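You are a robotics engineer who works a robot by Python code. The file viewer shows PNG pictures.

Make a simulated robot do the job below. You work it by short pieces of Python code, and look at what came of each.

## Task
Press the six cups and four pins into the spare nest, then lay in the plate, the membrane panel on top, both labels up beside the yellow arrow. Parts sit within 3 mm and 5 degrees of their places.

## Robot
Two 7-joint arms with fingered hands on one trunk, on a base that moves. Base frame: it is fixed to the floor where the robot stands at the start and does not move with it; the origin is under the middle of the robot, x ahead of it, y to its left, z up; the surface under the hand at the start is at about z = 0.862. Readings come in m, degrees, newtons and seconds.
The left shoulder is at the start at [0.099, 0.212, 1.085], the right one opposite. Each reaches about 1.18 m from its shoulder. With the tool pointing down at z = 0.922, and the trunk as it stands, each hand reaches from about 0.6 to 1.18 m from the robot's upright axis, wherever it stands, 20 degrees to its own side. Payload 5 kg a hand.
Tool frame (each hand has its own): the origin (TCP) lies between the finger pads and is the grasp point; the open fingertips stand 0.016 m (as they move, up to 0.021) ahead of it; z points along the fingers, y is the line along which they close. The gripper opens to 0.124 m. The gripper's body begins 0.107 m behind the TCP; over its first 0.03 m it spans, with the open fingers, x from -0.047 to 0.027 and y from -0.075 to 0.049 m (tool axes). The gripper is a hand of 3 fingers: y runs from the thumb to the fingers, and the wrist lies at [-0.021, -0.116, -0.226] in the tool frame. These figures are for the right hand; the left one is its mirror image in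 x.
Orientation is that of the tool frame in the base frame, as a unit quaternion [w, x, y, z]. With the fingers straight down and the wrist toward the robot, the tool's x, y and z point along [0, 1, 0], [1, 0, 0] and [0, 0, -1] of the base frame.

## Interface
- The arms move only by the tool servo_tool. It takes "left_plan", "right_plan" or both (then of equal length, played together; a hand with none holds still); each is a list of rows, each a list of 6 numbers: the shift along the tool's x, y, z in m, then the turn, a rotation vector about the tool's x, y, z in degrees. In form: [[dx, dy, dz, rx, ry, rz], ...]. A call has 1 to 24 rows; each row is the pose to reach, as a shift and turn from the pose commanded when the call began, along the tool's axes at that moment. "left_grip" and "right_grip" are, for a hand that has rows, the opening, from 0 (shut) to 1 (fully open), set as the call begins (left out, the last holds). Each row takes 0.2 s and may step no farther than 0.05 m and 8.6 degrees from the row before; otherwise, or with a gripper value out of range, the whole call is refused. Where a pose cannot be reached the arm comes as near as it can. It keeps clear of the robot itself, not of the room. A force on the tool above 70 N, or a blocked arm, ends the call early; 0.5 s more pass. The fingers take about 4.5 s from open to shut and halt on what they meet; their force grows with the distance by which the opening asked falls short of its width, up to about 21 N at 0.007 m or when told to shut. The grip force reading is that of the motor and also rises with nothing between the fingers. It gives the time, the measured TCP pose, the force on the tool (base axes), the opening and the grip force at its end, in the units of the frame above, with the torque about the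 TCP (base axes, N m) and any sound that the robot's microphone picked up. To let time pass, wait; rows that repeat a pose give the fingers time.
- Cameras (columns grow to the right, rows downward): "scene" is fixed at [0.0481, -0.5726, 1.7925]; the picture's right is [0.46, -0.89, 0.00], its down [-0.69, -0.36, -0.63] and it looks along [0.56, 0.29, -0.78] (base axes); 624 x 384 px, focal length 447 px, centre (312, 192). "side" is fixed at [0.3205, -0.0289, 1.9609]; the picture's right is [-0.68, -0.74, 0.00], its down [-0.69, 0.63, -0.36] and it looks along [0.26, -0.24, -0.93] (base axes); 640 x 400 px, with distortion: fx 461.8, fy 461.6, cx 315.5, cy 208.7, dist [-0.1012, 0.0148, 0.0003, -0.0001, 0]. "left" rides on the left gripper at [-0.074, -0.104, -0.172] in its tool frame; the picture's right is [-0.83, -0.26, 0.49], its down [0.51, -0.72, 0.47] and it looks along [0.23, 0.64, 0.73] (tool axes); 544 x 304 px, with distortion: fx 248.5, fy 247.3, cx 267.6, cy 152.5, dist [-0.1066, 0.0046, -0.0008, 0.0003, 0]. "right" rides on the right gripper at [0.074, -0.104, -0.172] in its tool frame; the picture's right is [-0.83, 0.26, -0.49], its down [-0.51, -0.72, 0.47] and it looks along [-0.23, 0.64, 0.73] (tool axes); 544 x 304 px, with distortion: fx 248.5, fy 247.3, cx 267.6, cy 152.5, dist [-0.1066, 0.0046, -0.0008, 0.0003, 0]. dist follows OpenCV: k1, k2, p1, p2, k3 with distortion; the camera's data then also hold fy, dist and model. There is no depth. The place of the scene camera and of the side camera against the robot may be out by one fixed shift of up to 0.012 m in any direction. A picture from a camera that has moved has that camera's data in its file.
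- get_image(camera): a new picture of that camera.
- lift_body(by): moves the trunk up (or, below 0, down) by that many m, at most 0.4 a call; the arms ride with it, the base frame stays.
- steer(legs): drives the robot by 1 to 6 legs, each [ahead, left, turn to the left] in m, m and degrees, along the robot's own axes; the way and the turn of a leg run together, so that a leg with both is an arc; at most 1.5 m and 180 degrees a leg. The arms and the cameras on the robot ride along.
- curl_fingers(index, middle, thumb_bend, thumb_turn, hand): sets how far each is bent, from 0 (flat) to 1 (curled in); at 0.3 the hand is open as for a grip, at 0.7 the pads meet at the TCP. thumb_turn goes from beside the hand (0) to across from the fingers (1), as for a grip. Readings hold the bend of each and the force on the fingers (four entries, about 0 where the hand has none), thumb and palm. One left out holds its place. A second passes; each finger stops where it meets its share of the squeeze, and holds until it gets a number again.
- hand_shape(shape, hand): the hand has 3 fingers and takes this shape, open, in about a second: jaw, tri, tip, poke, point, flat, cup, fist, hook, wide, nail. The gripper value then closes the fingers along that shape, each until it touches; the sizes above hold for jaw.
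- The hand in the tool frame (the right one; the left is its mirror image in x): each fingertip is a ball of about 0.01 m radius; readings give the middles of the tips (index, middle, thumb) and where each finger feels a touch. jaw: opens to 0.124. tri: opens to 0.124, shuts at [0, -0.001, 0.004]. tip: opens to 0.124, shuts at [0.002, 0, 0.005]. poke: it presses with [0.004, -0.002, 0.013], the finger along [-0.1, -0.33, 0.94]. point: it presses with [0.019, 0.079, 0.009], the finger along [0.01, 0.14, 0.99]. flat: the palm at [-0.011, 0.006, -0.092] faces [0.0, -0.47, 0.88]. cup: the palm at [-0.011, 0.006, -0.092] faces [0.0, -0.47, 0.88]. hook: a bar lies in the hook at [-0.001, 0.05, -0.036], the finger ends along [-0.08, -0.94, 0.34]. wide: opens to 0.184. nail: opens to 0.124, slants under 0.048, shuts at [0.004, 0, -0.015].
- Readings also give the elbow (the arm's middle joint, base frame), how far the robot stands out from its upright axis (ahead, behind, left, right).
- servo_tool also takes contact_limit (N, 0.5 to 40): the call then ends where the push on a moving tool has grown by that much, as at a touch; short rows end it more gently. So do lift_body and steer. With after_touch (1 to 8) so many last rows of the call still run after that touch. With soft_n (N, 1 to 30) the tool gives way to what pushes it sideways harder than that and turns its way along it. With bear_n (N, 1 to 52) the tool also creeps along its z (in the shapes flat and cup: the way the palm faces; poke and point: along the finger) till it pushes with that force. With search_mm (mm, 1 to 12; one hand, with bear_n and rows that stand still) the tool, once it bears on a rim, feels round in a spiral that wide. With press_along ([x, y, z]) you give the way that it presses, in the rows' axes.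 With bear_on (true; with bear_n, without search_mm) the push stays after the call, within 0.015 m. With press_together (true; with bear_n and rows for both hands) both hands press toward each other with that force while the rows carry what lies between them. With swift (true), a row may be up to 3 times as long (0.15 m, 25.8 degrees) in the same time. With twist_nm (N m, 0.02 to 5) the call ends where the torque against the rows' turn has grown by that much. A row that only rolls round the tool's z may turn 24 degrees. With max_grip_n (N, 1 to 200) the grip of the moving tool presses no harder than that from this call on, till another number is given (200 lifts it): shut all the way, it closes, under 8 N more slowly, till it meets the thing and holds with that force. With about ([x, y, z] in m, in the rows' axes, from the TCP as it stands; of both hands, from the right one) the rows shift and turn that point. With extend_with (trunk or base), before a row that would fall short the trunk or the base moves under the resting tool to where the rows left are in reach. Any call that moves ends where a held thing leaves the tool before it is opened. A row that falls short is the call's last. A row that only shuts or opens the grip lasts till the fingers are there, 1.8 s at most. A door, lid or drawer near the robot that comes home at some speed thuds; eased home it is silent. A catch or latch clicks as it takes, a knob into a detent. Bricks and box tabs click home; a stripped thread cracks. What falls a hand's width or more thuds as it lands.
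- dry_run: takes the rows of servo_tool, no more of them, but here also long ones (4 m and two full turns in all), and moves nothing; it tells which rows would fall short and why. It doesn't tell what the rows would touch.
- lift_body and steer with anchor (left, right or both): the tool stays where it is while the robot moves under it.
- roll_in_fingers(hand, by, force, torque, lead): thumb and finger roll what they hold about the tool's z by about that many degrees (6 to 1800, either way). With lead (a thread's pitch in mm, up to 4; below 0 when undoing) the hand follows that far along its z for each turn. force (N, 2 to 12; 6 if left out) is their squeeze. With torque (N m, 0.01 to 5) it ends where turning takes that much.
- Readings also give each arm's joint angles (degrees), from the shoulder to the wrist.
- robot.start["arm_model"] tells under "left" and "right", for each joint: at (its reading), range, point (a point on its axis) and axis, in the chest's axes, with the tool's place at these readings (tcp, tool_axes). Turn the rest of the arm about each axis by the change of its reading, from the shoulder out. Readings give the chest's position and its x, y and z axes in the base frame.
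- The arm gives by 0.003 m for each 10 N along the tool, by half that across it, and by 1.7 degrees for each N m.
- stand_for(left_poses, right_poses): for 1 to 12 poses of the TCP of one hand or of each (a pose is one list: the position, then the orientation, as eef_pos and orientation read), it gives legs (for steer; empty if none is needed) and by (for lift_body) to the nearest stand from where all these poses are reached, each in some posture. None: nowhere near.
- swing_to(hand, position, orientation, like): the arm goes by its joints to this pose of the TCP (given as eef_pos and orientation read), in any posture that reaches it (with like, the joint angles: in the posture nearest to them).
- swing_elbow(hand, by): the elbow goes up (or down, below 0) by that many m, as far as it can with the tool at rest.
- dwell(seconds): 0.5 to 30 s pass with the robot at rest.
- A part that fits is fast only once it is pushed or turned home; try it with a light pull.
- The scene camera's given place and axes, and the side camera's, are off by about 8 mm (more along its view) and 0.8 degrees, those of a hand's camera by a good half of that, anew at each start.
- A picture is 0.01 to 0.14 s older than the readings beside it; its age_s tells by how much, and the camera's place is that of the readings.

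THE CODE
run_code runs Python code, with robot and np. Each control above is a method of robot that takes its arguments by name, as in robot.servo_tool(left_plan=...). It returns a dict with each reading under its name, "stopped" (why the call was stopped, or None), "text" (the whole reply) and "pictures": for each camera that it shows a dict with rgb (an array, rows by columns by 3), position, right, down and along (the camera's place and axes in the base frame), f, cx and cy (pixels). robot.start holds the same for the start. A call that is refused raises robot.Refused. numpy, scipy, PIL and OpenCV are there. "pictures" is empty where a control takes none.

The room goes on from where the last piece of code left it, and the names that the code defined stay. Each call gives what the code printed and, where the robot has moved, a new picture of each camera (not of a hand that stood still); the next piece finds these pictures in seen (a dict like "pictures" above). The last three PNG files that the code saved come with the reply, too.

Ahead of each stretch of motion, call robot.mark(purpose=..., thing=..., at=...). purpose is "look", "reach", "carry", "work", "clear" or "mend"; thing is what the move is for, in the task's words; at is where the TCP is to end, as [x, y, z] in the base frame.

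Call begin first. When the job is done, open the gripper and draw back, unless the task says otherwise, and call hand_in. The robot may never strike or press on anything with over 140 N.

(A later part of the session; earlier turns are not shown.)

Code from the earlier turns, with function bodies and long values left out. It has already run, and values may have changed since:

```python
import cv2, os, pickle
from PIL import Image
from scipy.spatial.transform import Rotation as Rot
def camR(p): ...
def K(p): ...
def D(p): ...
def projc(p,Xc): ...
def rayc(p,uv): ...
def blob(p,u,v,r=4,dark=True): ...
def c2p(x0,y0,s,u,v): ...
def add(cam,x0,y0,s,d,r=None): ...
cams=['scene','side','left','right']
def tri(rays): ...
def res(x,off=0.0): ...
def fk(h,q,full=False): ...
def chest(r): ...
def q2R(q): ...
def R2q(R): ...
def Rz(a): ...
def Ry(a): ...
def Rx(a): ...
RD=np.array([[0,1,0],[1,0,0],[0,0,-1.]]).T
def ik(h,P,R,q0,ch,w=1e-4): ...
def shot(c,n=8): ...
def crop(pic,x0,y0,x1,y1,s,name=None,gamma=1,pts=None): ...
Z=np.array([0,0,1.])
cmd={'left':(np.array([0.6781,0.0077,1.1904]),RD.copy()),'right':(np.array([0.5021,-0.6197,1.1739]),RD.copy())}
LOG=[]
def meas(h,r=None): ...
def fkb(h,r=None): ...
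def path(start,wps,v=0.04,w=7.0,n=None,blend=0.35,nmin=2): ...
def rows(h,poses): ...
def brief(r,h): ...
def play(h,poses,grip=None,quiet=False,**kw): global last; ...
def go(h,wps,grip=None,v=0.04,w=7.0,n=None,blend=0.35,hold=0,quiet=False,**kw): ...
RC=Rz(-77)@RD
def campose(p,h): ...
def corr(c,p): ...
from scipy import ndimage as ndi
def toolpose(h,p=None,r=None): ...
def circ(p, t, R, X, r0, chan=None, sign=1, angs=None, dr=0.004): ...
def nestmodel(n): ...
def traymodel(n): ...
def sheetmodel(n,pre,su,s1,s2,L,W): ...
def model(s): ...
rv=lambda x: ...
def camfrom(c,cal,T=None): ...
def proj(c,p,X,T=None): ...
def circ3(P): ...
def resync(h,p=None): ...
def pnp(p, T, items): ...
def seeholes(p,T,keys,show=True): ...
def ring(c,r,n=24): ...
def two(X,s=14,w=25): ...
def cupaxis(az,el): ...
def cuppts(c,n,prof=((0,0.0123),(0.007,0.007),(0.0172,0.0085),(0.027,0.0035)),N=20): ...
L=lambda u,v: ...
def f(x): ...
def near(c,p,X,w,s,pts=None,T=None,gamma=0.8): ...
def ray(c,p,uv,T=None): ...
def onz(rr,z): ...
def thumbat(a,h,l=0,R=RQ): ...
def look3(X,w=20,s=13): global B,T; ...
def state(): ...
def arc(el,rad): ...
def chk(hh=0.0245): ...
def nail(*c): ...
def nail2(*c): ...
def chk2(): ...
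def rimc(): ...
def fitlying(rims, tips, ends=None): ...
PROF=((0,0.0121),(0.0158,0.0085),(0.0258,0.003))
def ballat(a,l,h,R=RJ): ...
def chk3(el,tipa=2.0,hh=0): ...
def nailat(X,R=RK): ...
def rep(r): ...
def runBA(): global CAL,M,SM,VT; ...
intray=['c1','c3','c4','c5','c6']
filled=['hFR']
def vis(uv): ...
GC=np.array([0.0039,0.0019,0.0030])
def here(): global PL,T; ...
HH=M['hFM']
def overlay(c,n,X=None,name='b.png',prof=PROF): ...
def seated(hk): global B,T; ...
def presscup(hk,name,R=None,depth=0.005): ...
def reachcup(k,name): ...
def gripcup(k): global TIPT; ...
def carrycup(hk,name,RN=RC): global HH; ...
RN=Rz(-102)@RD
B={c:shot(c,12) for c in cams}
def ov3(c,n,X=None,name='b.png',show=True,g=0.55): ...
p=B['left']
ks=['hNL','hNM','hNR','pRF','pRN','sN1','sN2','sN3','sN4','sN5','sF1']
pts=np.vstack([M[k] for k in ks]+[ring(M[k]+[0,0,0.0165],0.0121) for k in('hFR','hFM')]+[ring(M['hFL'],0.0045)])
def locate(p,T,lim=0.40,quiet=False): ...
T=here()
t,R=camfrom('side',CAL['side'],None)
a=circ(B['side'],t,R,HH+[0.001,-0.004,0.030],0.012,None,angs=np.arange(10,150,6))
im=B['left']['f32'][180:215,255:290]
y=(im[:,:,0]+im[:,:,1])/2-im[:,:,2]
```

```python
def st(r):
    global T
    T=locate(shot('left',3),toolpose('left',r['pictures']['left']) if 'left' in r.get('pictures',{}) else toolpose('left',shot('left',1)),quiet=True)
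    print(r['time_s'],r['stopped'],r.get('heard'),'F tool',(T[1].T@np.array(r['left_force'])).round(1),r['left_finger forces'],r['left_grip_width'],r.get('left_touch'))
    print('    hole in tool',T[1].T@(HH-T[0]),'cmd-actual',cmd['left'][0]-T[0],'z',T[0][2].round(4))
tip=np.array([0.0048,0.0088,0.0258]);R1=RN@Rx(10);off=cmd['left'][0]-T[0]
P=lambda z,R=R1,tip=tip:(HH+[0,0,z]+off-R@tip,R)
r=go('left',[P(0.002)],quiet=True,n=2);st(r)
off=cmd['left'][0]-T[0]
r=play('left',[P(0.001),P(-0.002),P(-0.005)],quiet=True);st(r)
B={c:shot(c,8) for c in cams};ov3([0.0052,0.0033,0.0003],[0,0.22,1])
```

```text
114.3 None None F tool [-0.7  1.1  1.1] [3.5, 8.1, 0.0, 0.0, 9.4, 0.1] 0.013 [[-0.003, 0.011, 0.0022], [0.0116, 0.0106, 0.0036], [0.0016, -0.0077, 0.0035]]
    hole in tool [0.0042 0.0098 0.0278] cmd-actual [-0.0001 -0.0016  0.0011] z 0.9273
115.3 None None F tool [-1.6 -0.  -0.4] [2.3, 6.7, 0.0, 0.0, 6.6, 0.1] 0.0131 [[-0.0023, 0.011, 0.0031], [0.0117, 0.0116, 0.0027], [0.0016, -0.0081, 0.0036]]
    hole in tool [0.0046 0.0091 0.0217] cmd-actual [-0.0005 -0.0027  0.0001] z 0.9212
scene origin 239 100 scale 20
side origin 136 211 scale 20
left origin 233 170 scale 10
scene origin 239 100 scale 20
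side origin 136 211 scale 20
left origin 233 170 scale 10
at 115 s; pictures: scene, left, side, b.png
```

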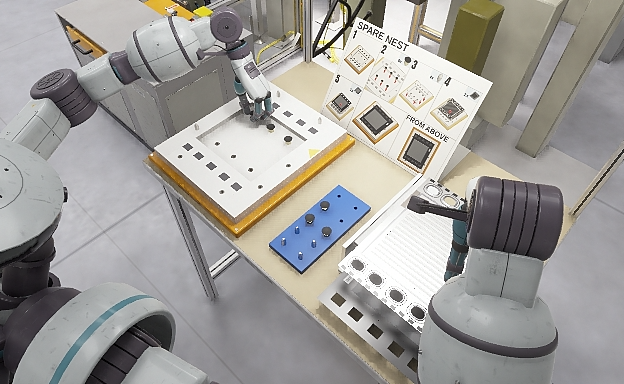

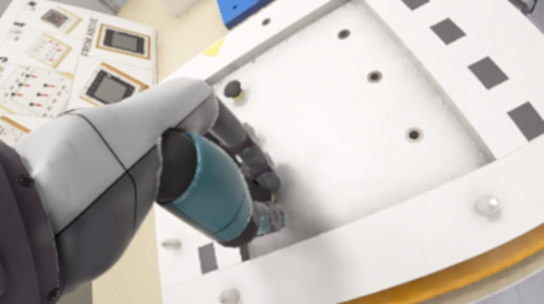

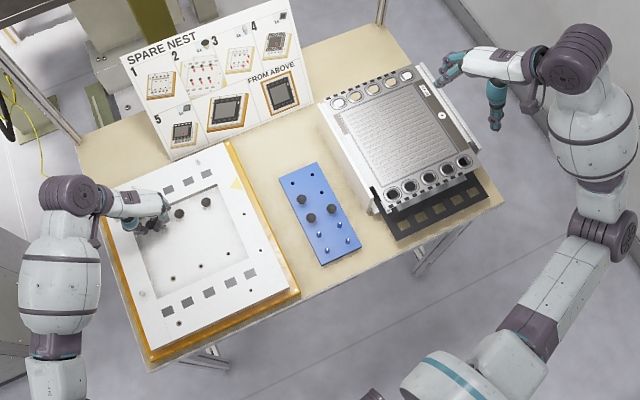

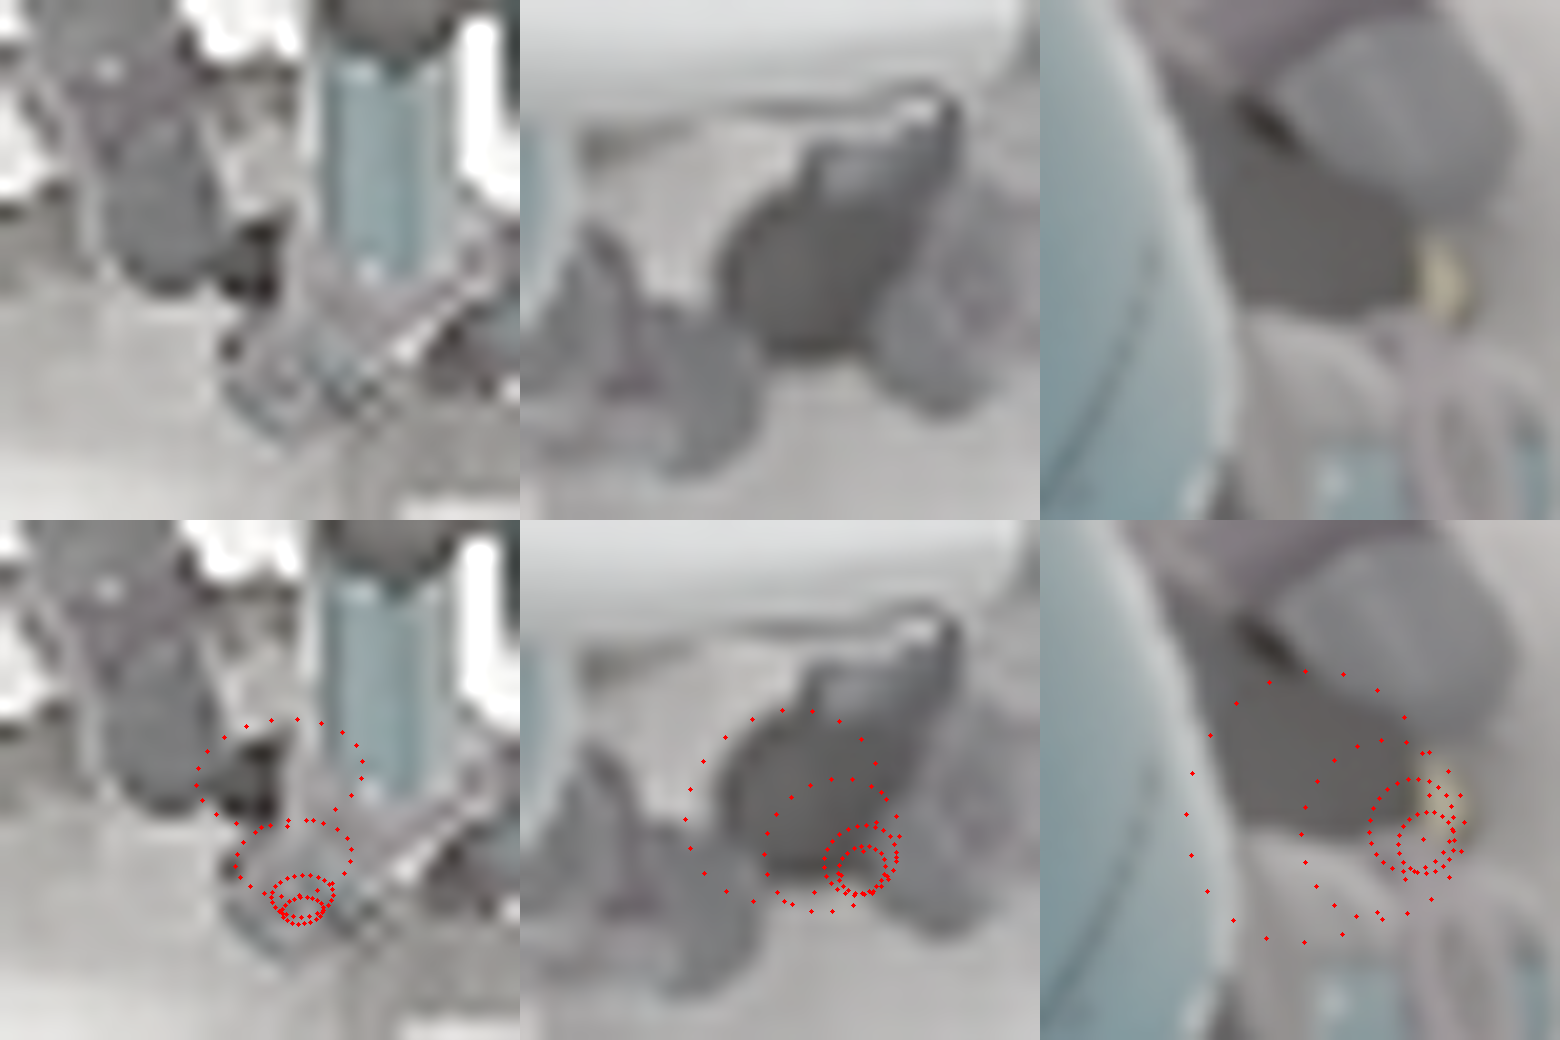

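```python
off=cmd['left'][0]-T[0]
r=play('left',[(HH+off-R1@np.array([0.0048,0.0078,z]),R1) for z in(0.019,0.0168)],quiet=True);st(r)
B={c:shot(c,8) for c in cams};ov3([0.0052,0.0033,0.0003],[0,0.22,1])
```

```text
116.2 None None F tool [ 0.6  1.1 -1.8] [4.5, 7.8, 0.0, 0.0, 6.8, 0.0] 0.0135 [[-0.0058, 0.0118, 0.0069], [0.0104, 0.0112, 0.0039], [0.0017, -0.0081, 0.0027]]
    hole in tool [0.0055 0.007  0.0171] cmd-actual [ 0.0004 -0.002  -0.    ] z 0.9163
scene origin 239 100 scale 20
side origin 136 211 scale 20
left origin 230 170 scale 10
scene origin 239 100 scale 20
side origin 136 211 scale 20
left origin 230 170 scale 10
at 116 s; pictures: scene, left, side, b.png
```

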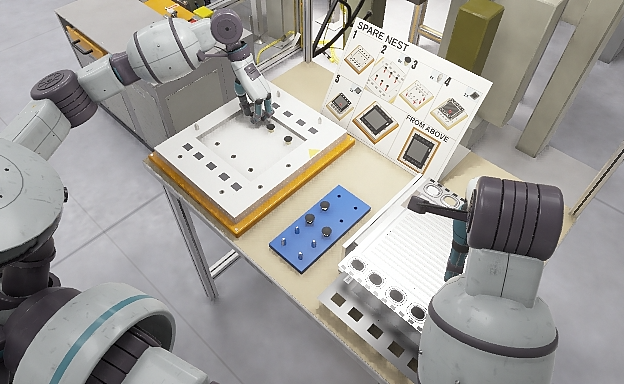

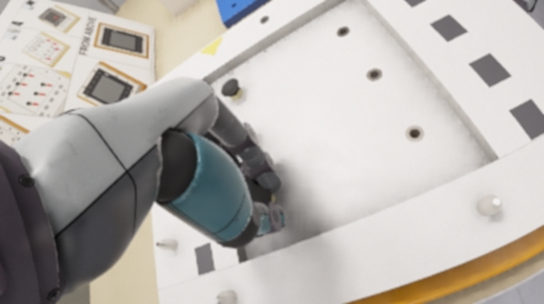

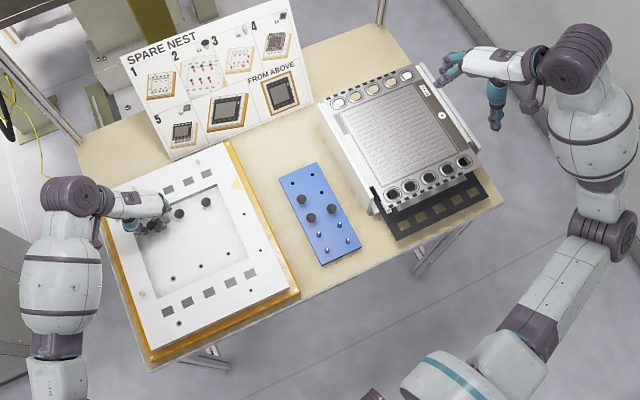

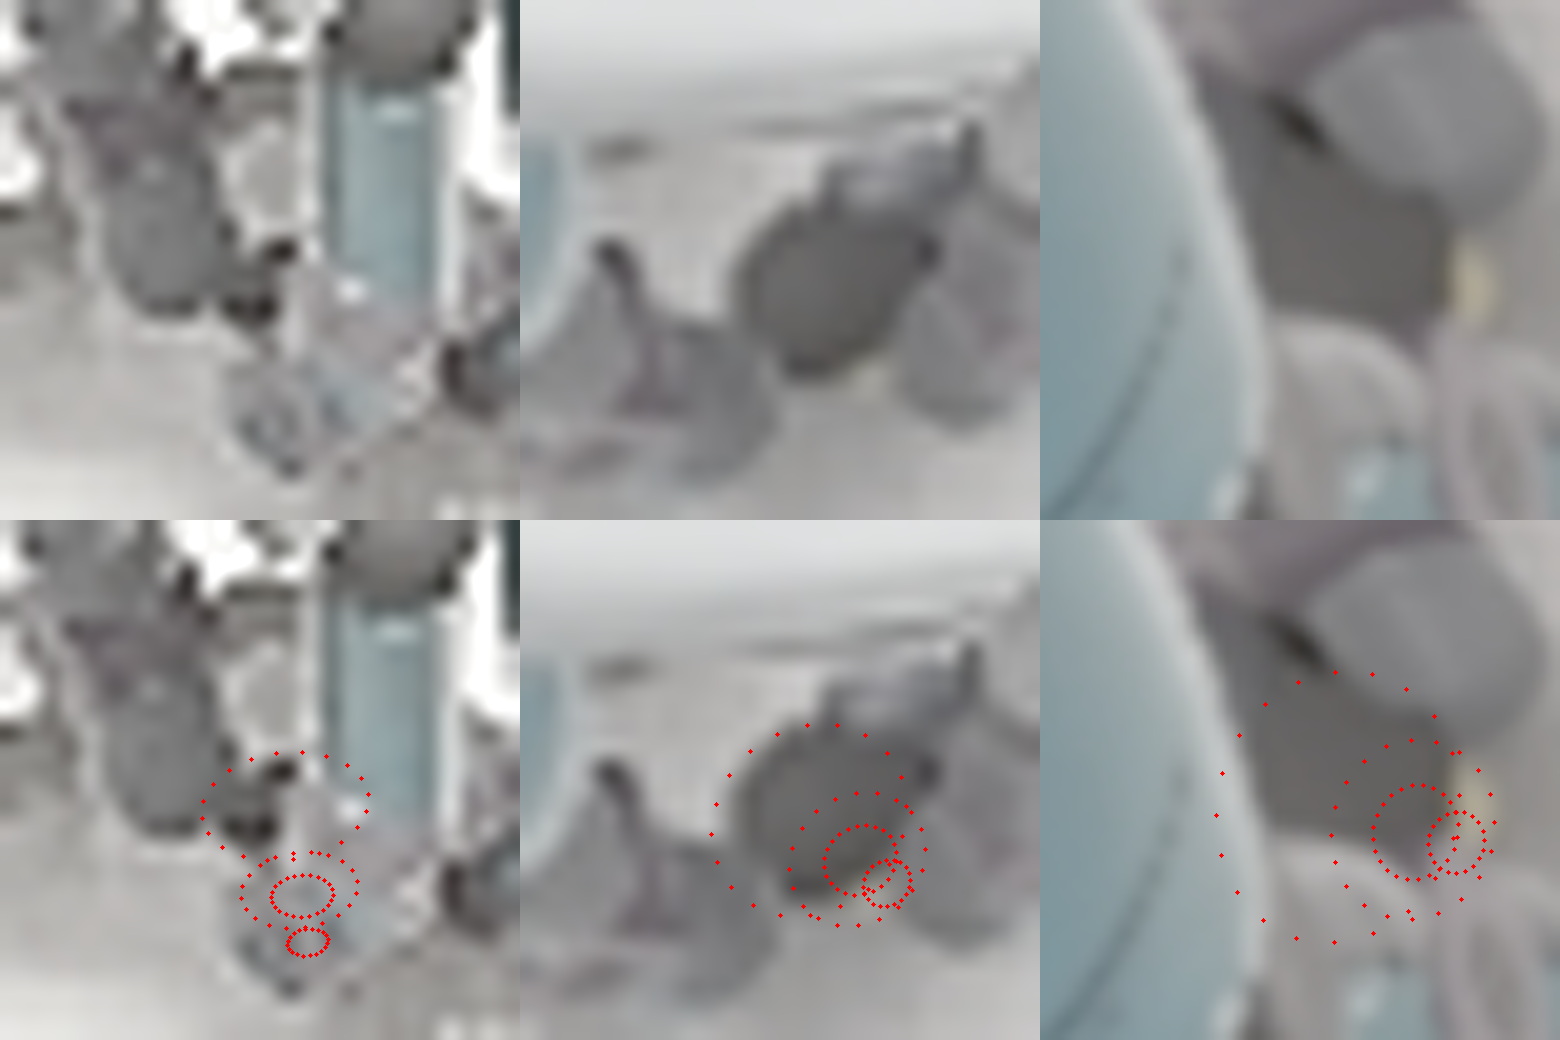

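```python
R2=RN@Rx(3);p2=HH+off-R2@np.array([0.0042,0.004,0.0205])
robot.mark(purpose='clear',thing='cup 3',at=[float(v) for v in p2])
r=play('left',[cmd['left']]+path(cmd['left'],[(p2,R2)],n=3),grip=0.24,quiet=True);st(r)
seated('hFL')
```

```text
118.4 None None F tool [-0.5 -0.6 -0.3] [0.0, 0.0, 0.0, 0.1, 0.1, 0.0] 0.0311 None
    hole in tool [0.0049 0.0026 0.0197] cmd-actual [ 0.0004 -0.0015  0.0009] z 0.9181
scene origin 240 102 scale 20
side origin 137 212 scale 20
left origin 238 178 scale 10
at 118 s; pictures: scene, left, side, b.png
```

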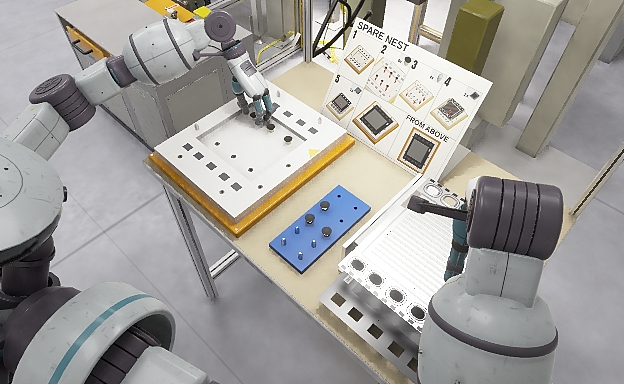

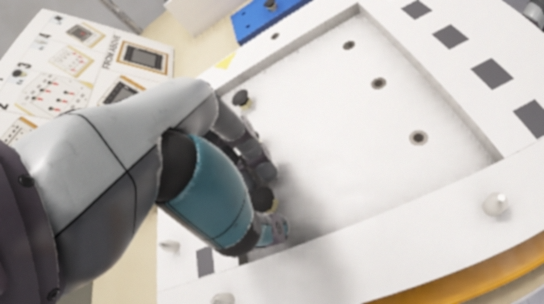

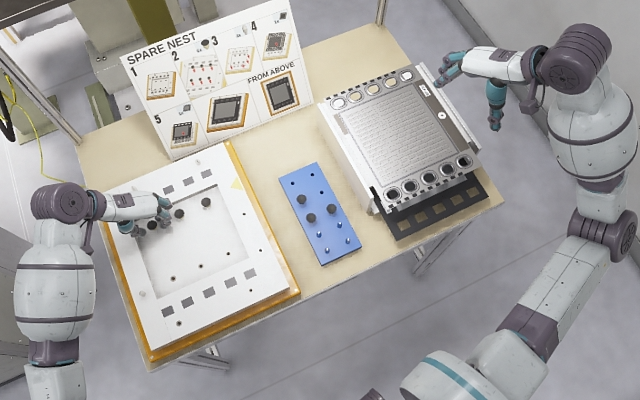

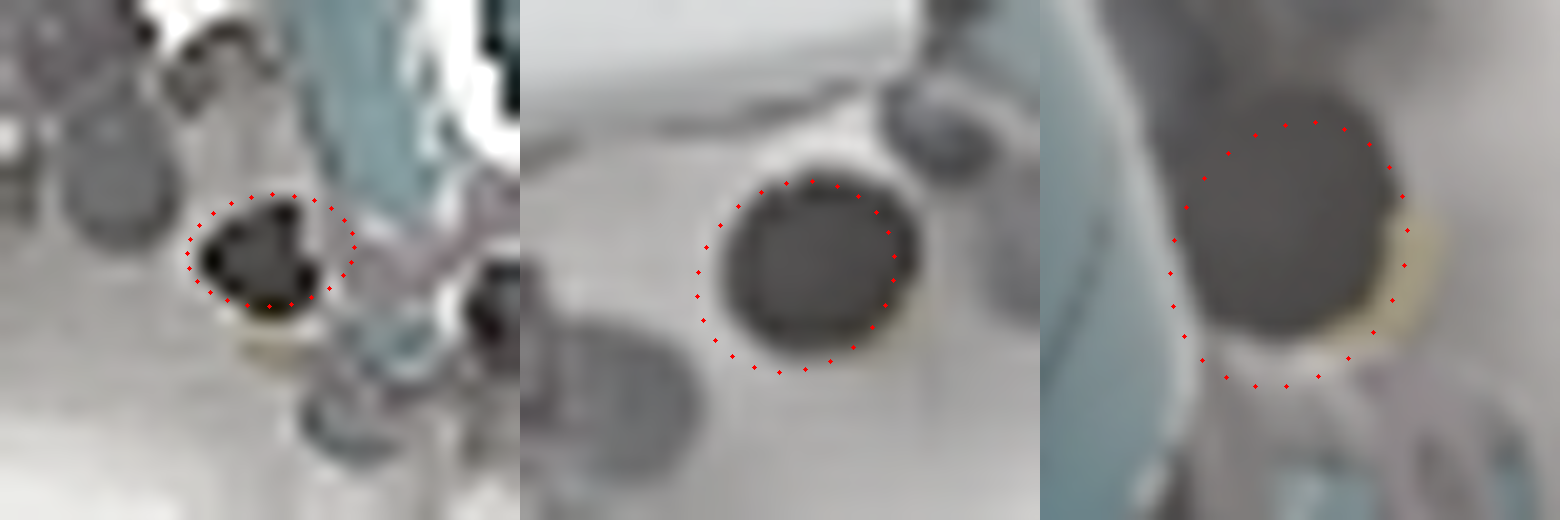

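```python
filled.append('hFL')
r=presscup('hFL','cup 3',Rz(-95)@RD@Rx(-5))
if r.get('heard')=='snap':
    GC[2]=0.0032
    e=reachcup('c3','cup 4')
    look3(M['c3'])
else: seated('hFL')
```

```text
121.0 None snap [-0.5, 1.8, 9.6] [0.1, 0.1, 0.0, 0.0, 9.3, 0.1] [None, None, [-0.005, -0.0296, 0.0161]] [0.8441, -0.0096, 0.9338] [ 0.8476 -0.0107  0.9283]
   locate ['c5', 'c6'] [ 0.0003  0.0005 -0.0001] [-0. -0.  0.] [ 0.3  0.3 -0.4 -0. ]
cup error in tool [-0.0007  0.0006  0.0027] cmd-actual [-0.     -0.0004  0.0003] [0.0, 0.1, 0.0, 0.0, 0.0, 0.0] 0.0286
   locate ['c5', 'c6'] [ 0.0001  0.0005 -0.0001] [-0. -0. -0.] [ 0.1  0.3 -0.1 -0. ]
cup error in tool [0.     0.0001 0.0001] cmd-actual [ 0.     -0.0005  0.0002] [0.0, 0.0, 0.1, 0.0, 0.0, 0.0] cmd [ 0.659  -0.3006  0.8948]
left origin 217 155 scale 10
scene origin 304 184 scale 13
right origin 61 82 scale 13
side origin 280 178 scale 13
at 125 s; pictures: scene, left, side, a.png, b.png
```

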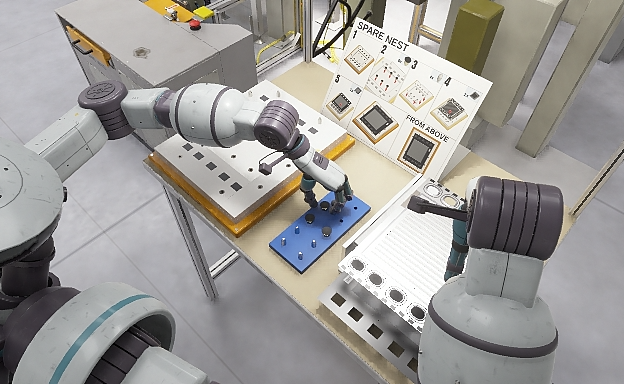

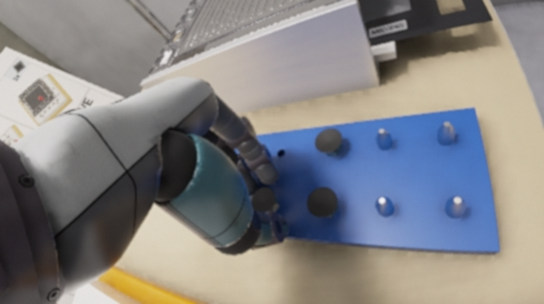

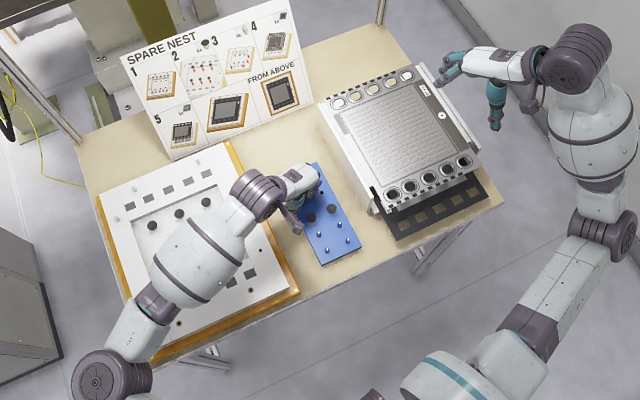

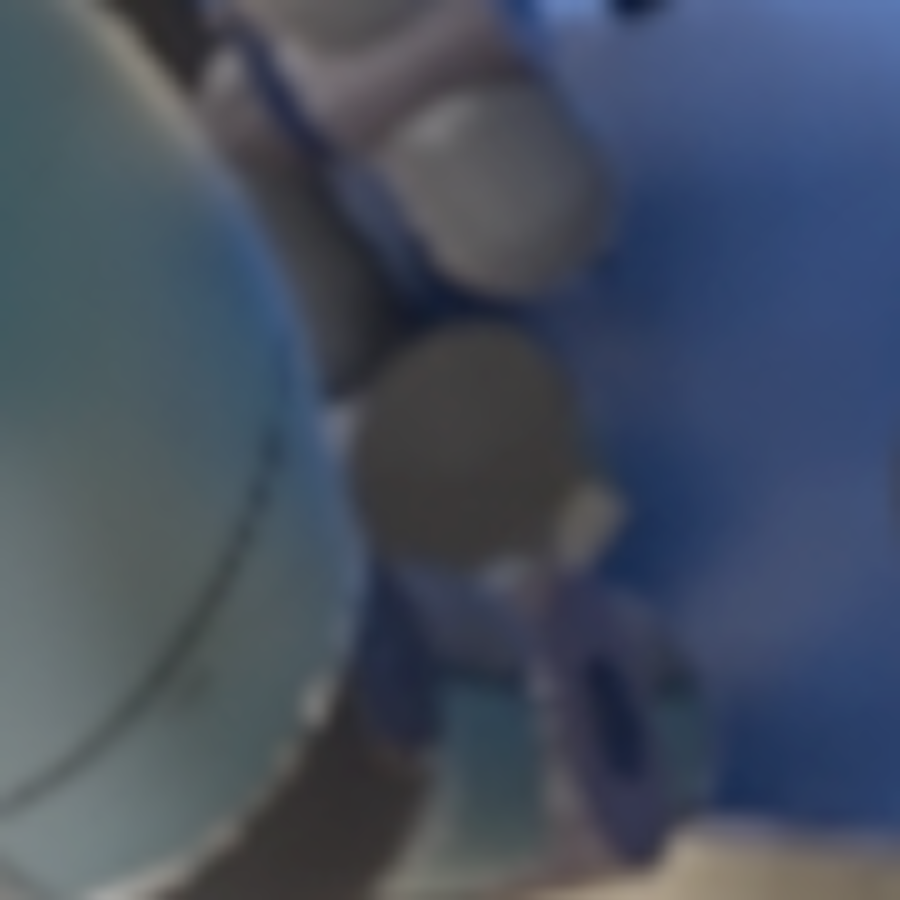

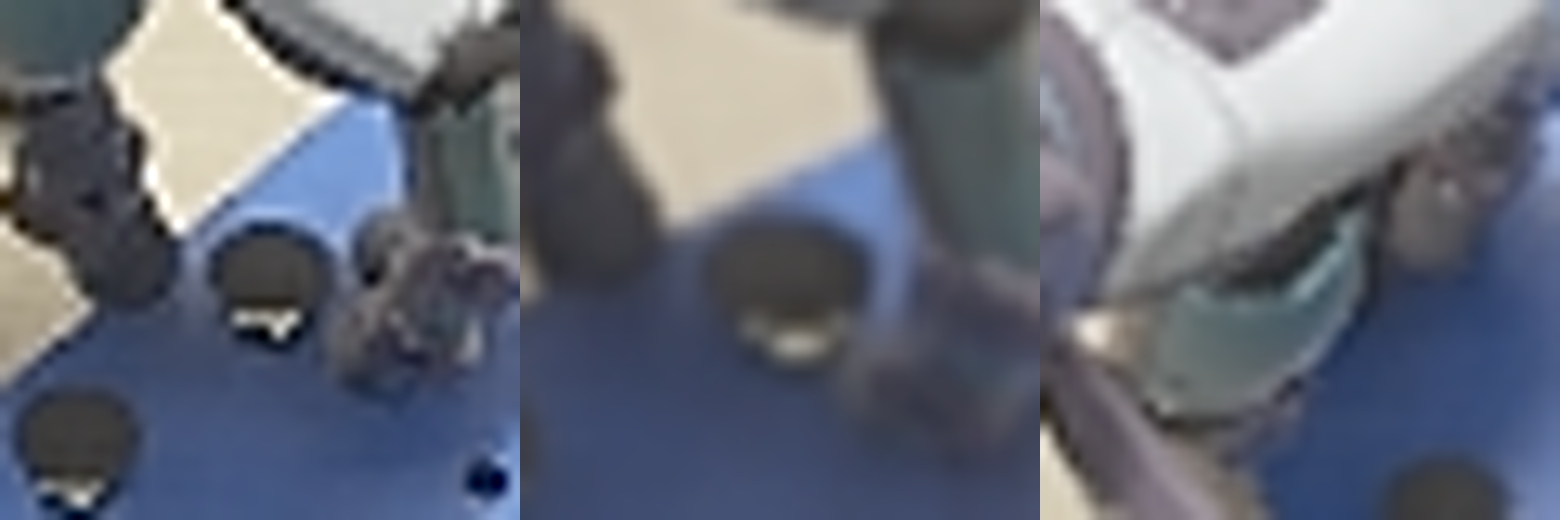

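```python
ok=gripcup('c3');print(ok,TIPT)
for i,l in enumerate(LOG):
    t=l.get('left_touch')
    if t and any(x is not None and (x[1]>0.02 or x[1]<-0.032) for x in t): print(i,l['time_s'],l['left_grip_width'],t,l['left_fingertips'],l['cmd']['left'][0],l['cmd']['left'][1][:,1],l['cmd']['left'][1][:,2])
B={c:shot(c,8) for c in cams}
T=toolpose('left',B['left'])
g=np.array([[ -0.009,y,z] for y in np.arange(-0.05,0.061,0.01) for z in np.arange(-0.03,0.021,0.01)])
Image.fromarray(np.hstack([near('right',B['right'],M['c3']+[0,0,0.01],36,10,T[0]+g@T[1].T,VT['R0'],0.6),near('scene',B['scene'],M['c3']+[0,0,0.01],30,12,T[0]+g@T[1].T,None,0.6)])).save('a.png')
```

```text
locate ['c5', 'c6'] [-0.0001  0.0006 -0.0001] [-0.01 -0.    0.  ] [ 0.6  0.5 -0.5 -0.2]
    [4.4, 3.0, 0.0, 0.0, 7.6, 0.0] 0.0148 [[-0.0052, 0.0108, 0.0019], [0.012, 0.0128, 0.0026], [0.0008, -0.01, 0.0022]] [0.0, 0.2, 0.1] [[-0.0087, 0.0156, 0.0051], [0.0163, 0.0185, 0.0043], [-0.0002, -0.0164, 0.0034]]
   top (array([0.0045, 0.0023, 0.0023]), np.float64(0.012876227470773265), array([-2.3491,  0.1488])) hole [0.004  0.0025 0.0031]
True [0.0042 0.0024 0.0027]
18 31.0 0.0285 [None, [0.0206, 0.0423, 0.0029], None] [[-0.0091, 0.0222, 0.0046], [0.0166, 0.0234, 0.0039], [0.0007, -0.0256, 0.0029]] [ 0.8048 -0.1167  0.916 ] [ 0.225  -0.9744  0.    ] [ 0.  0. -1.]
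right origin 44 63 scale 10
scene origin 294 171 scale 12
at 126 s; pictures: scene, left, side, a.png
```

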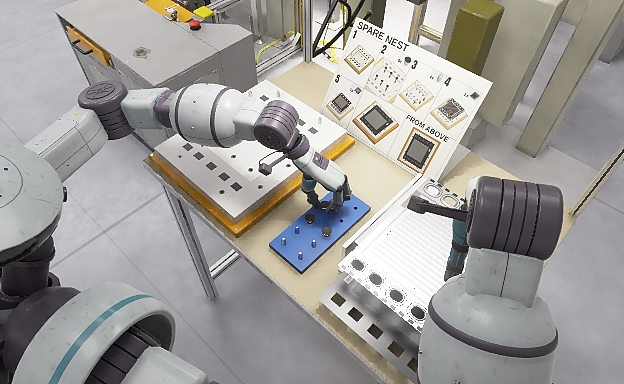

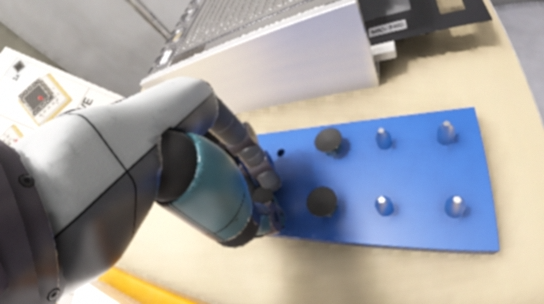

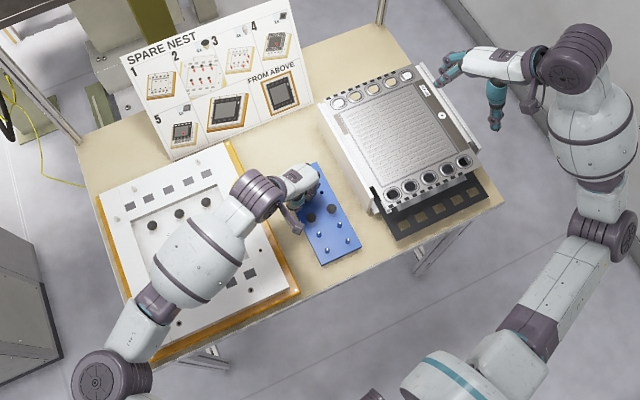

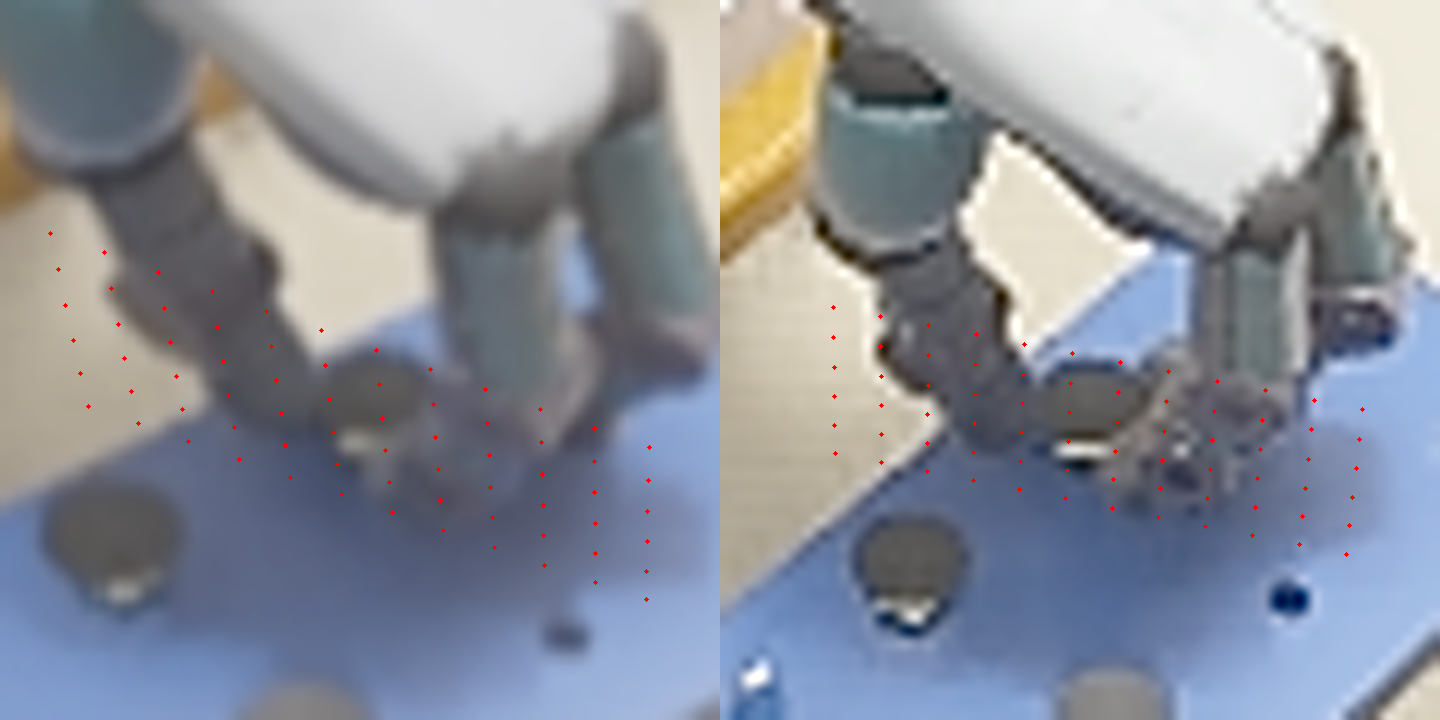

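```python
def liftcup(hk,name,RN):
    global HH,B
    HH=M[hk];seat=M[hk]+[0,0,0.0165]-RN@TIPT
    robot.mark(purpose='carry',thing=name,at=[float(v) for v in seat])
    p0=cmd['left'][0]
    r=play('left',[(p0+[0,0,z],RC) for z in(0.003,0.009,0.02,0.034,0.042)],quiet=True)
    print('   ',r['left_finger forces'],r['left_grip_width'],r['left_touch'],r['left_force'],r['left_fingertips'])
    here();B={c:shot(c,10) for c in cams}
def ov4(c,n,name='b.png',g=0.55):
    n=np.array(n,float);n/=np.linalg.norm(n)
    pts=cuppts(T[0]+T[1]@np.array(c),-T[1]@n,PROF);X=T[0]+T[1]@np.array([0.004,0.003,0.01])
    Image.fromarray(np.vstack([np.hstack([near('scene',B['scene'],X,13,20,P,None,g),near('right',B['right'],X,20,13,P,VT['R0'],g),near('left',B['left'],X,26,10,P,T,g)]) for P in(None,pts)])).save(name)
RN=Rz(-105)@RD
liftcup('hNR','cup 4',RN)
ov4([0.0048,0.003,0.0003],[0,0.22,1])
```

```text
[3.4, 4.4, 0.1, 0.1, 5.4, 0.1] 0.0148 [[-0.0017, 0.0121, 0.0022], [0.0113, 0.0128, 0.0032], [0.0026, -0.0067, 0.0015]] [-0.6, 0.0, 0.2] [[-0.0096, 0.0139, 0.0044], [0.0146, 0.0198, 0.0043], [-0.0003, -0.0146, 0.0026]]
   locate ['c5', 'c6'] [ 0.0003  0.0002 -0.    ] [ 0. -0. -0.] [-0.1  0.1 -0.1  0.1]
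scene origin 311 182 scale 20
right origin 59 70 scale 13
left origin 239 175 scale 10
scene origin 311 182 scale 20
right origin 59 70 scale 13
left origin 239 175 scale 10
at 128 s; pictures: scene, left, side, b.png
```

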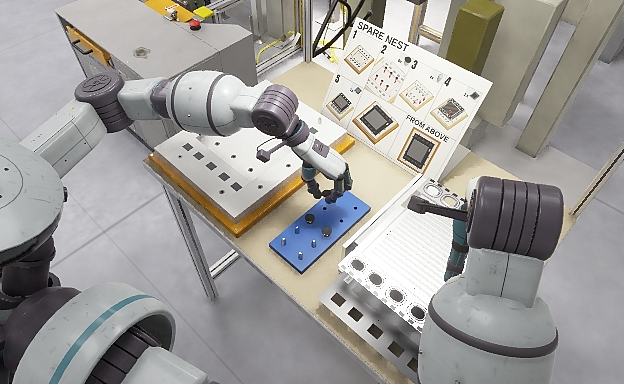

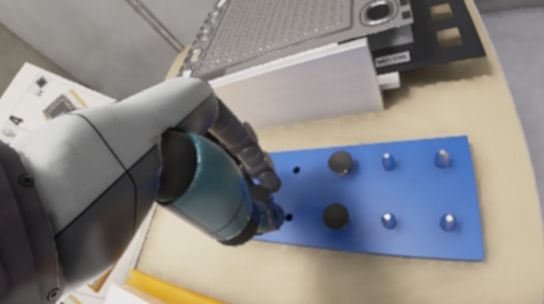

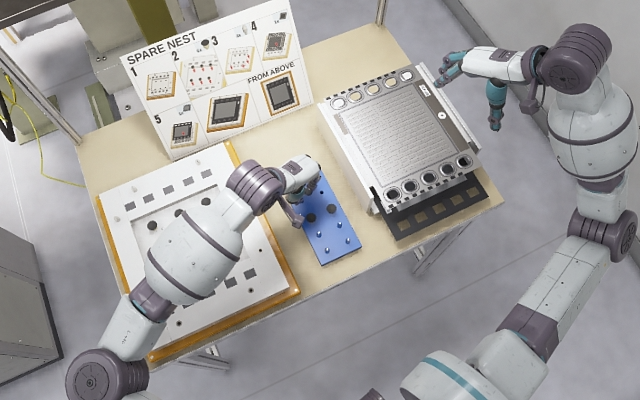

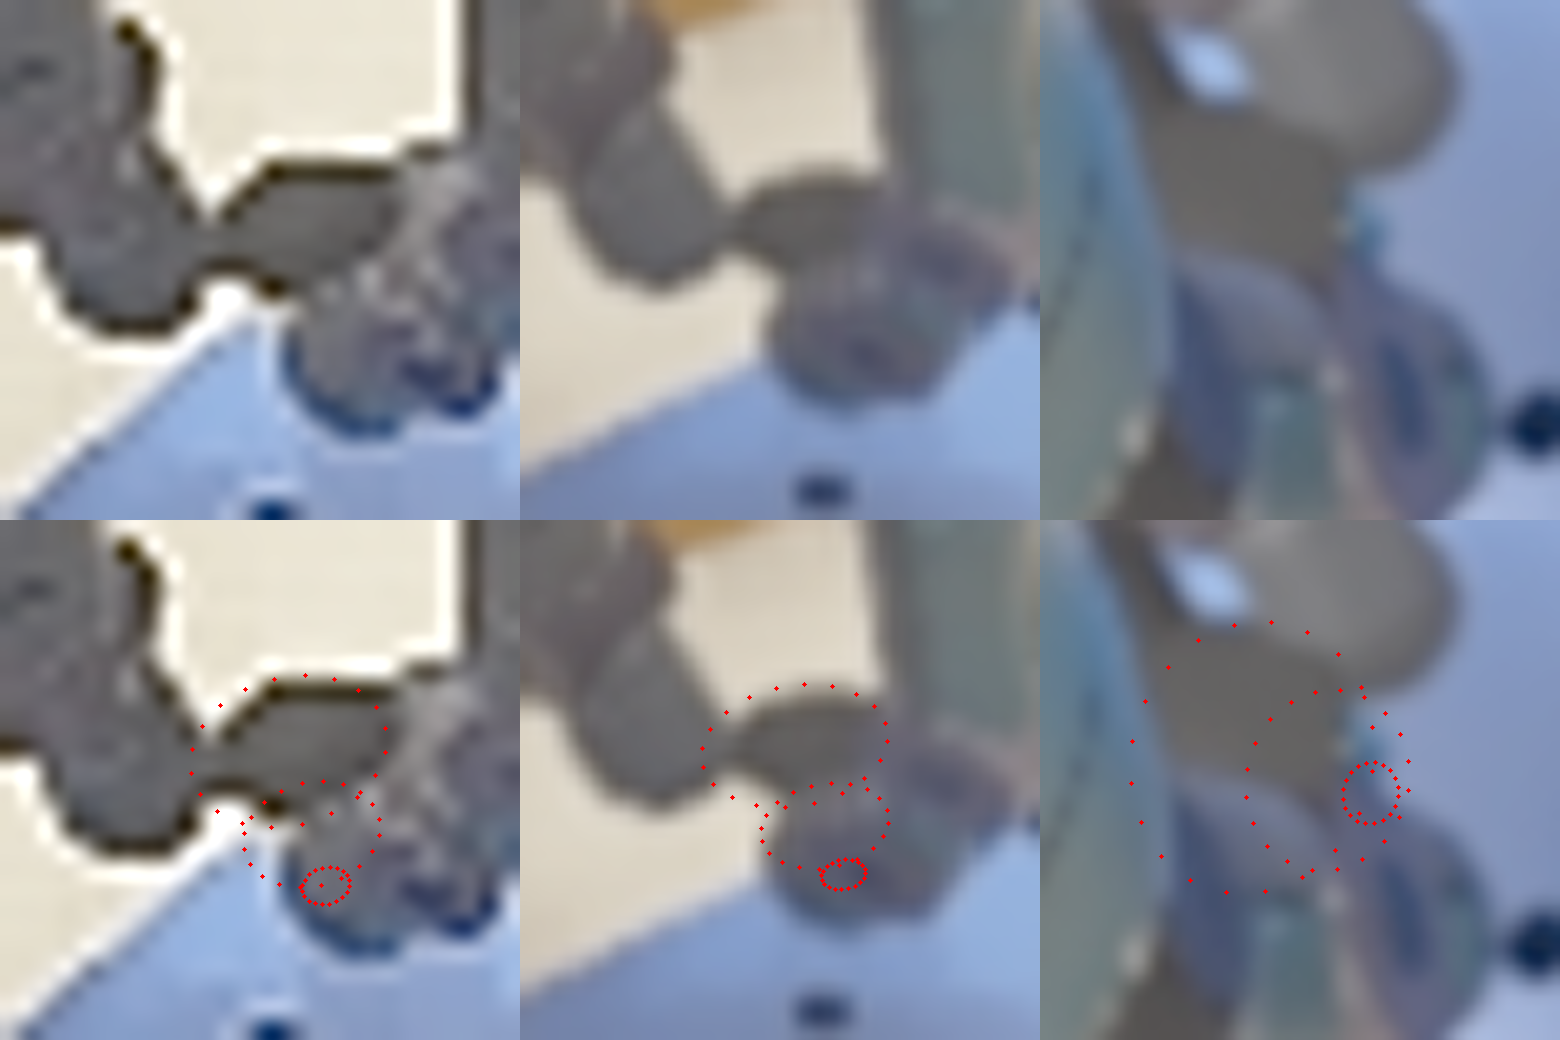

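```python
OFFN=np.array([0.0002,-0.0014,0.0008])
def carry2(R1,tip,zc=0.964):
    global B
    p0=cmd['left'][0];end=HH+OFFN-R1@tip;d=np.r_[(end-p0)[:2],0]
    ps=path(cmd['left'],[(np.r_[(p0+0.25*d)[:2],zc],RC),(np.r_[(p0+0.93*d)[:2],zc-0.003],R1),(end+[0,0,0.014],R1)],v=0.036,blend=0.5)
    ps+=[(end+[0,0,z],R1) for z in(0.007,0.003)]
    r=play('left',ps,quiet=True);st(r);print(r['left_fingertips']);here();B={c:shot(c,10) for c in cams};return r
def ov5(c,n,name='b.png',g=0.55):
    n=np.array(n,float);n/=np.linalg.norm(n);print('tip',np.array(c)+0.0258*n)
    pts=np.vstack([cuppts(T[0]+T[1]@np.array(c),-T[1]@n,PROF),ring(HH,0.0045)]);X=T[0]+T[1]@np.array([0.004,0.003,0.01])
    Image.fromarray(np.vstack([np.hstack([near('scene',B['scene'],X,10,21,P,None,g),near('right',B['right'],X,10,21,P,VT['R0'],g),near('side',B['side'],X,10,21,P,None,g),near('left',B['left'],X,21,10,P,T,g)]) for P in(None,pts)])).save(name)
R1=RN@Rx(10);tip=np.array([0.005,0.0102,0.0255])
r=carry2(R1,tip)
ov5([0.0052,0.0045,0.0],[0,0.24,1])
```

```text
130.3 None None F tool [-0.7 -0.8  0.9] [1.6, 6.2, 0.1, 0.0, 6.2, 0.0] 0.0133 [[-0.0021, 0.0112, -0.0002], [0.012, 0.0132, 0.0031], [0.0024, -0.006, 0.0019]]
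    hole in tool [0.0049 0.0098 0.0304] cmd-actual [ 0.0003 -0.0002 -0.001 ] z 0.93
[[-0.0091, 0.0117, 0.0041], [0.0164, 0.0194, 0.0044], [-0.0008, -0.0141, 0.0025]]
   locate ['hNM', 'pNR'] [0.0001 0.0007 0.0002] [0.01 0.01 0.06] [ 1.7  2.7 -1.2 -0.7]
tip [0.0052 0.0105 0.0251]
scene origin 238 153 scale 21
right origin 0 24 scale 21
side origin 214 242 scale 21
left origin 244 180 scale 10
scene origin 238 153 scale 21
right origin 0 24 scale 21
side origin 214 242 scale 21
left origin 244 180 scale 10
at 130 s; pictures: scene, left, side, b.png
```

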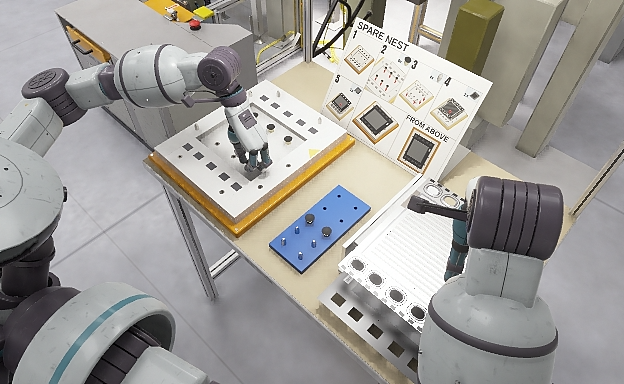

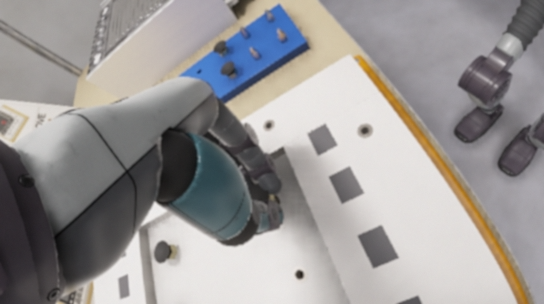

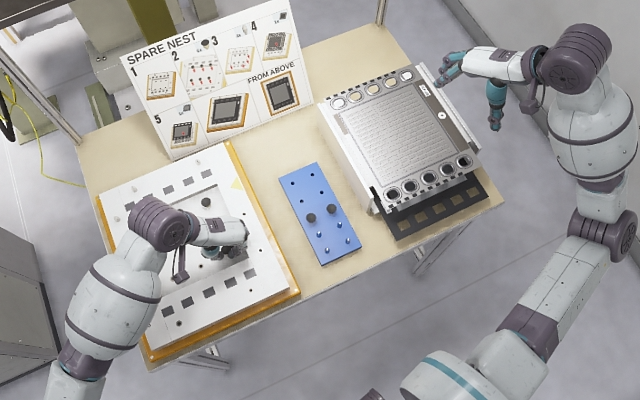

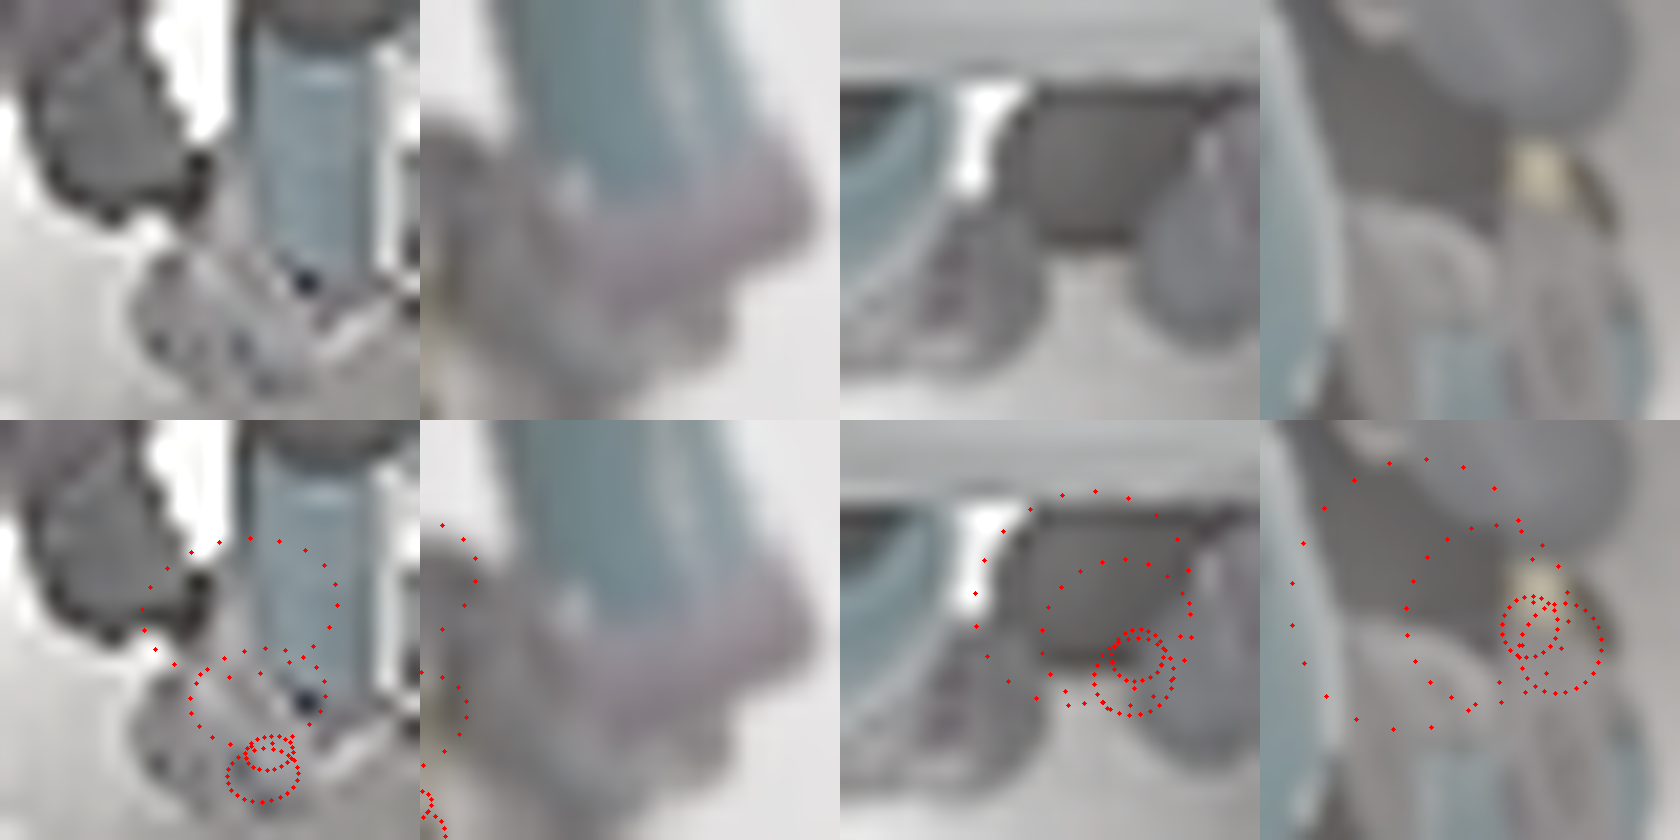

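```python
tip=np.array([0.0057,0.0103,0.0253]);off=cmd['left'][0]-T[0]
P=lambda z:(HH+[0,0,z]+off-R1@tip,R1)
r=play('left',[P(0.002),P(0.001),P(-0.002),P(-0.0045)],quiet=True);st(r)
B={c:shot(c,8) for c in cams};ov5([0.0052,0.0045,0.0],[0,0.24,1])
```

```text
131.6 None None F tool [1.1 0.4 0.8] [2.7, 6.0, 0.0, 0.0, 7.2, 0.0] 0.0116 [[-0.002, 0.0098, -0.0019], [0.0123, 0.0126, 0.0009], [0.0041, -0.0049, -0.0017]]
    hole in tool [0.0056 0.0102 0.0203] cmd-actual [-0.0001 -0.0008 -0.0006] z 0.9201
tip [0.0052 0.0105 0.0251]
scene origin 237 155 scale 21
right origin 0 28 scale 21
side origin 214 244 scale 21
left origin 244 180 scale 10
scene origin 237 155 scale 21
right origin 0 28 scale 21
side origin 214 244 scale 21
left origin 244 180 scale 10
at 132 s; pictures: scene, left, side, b.png
```

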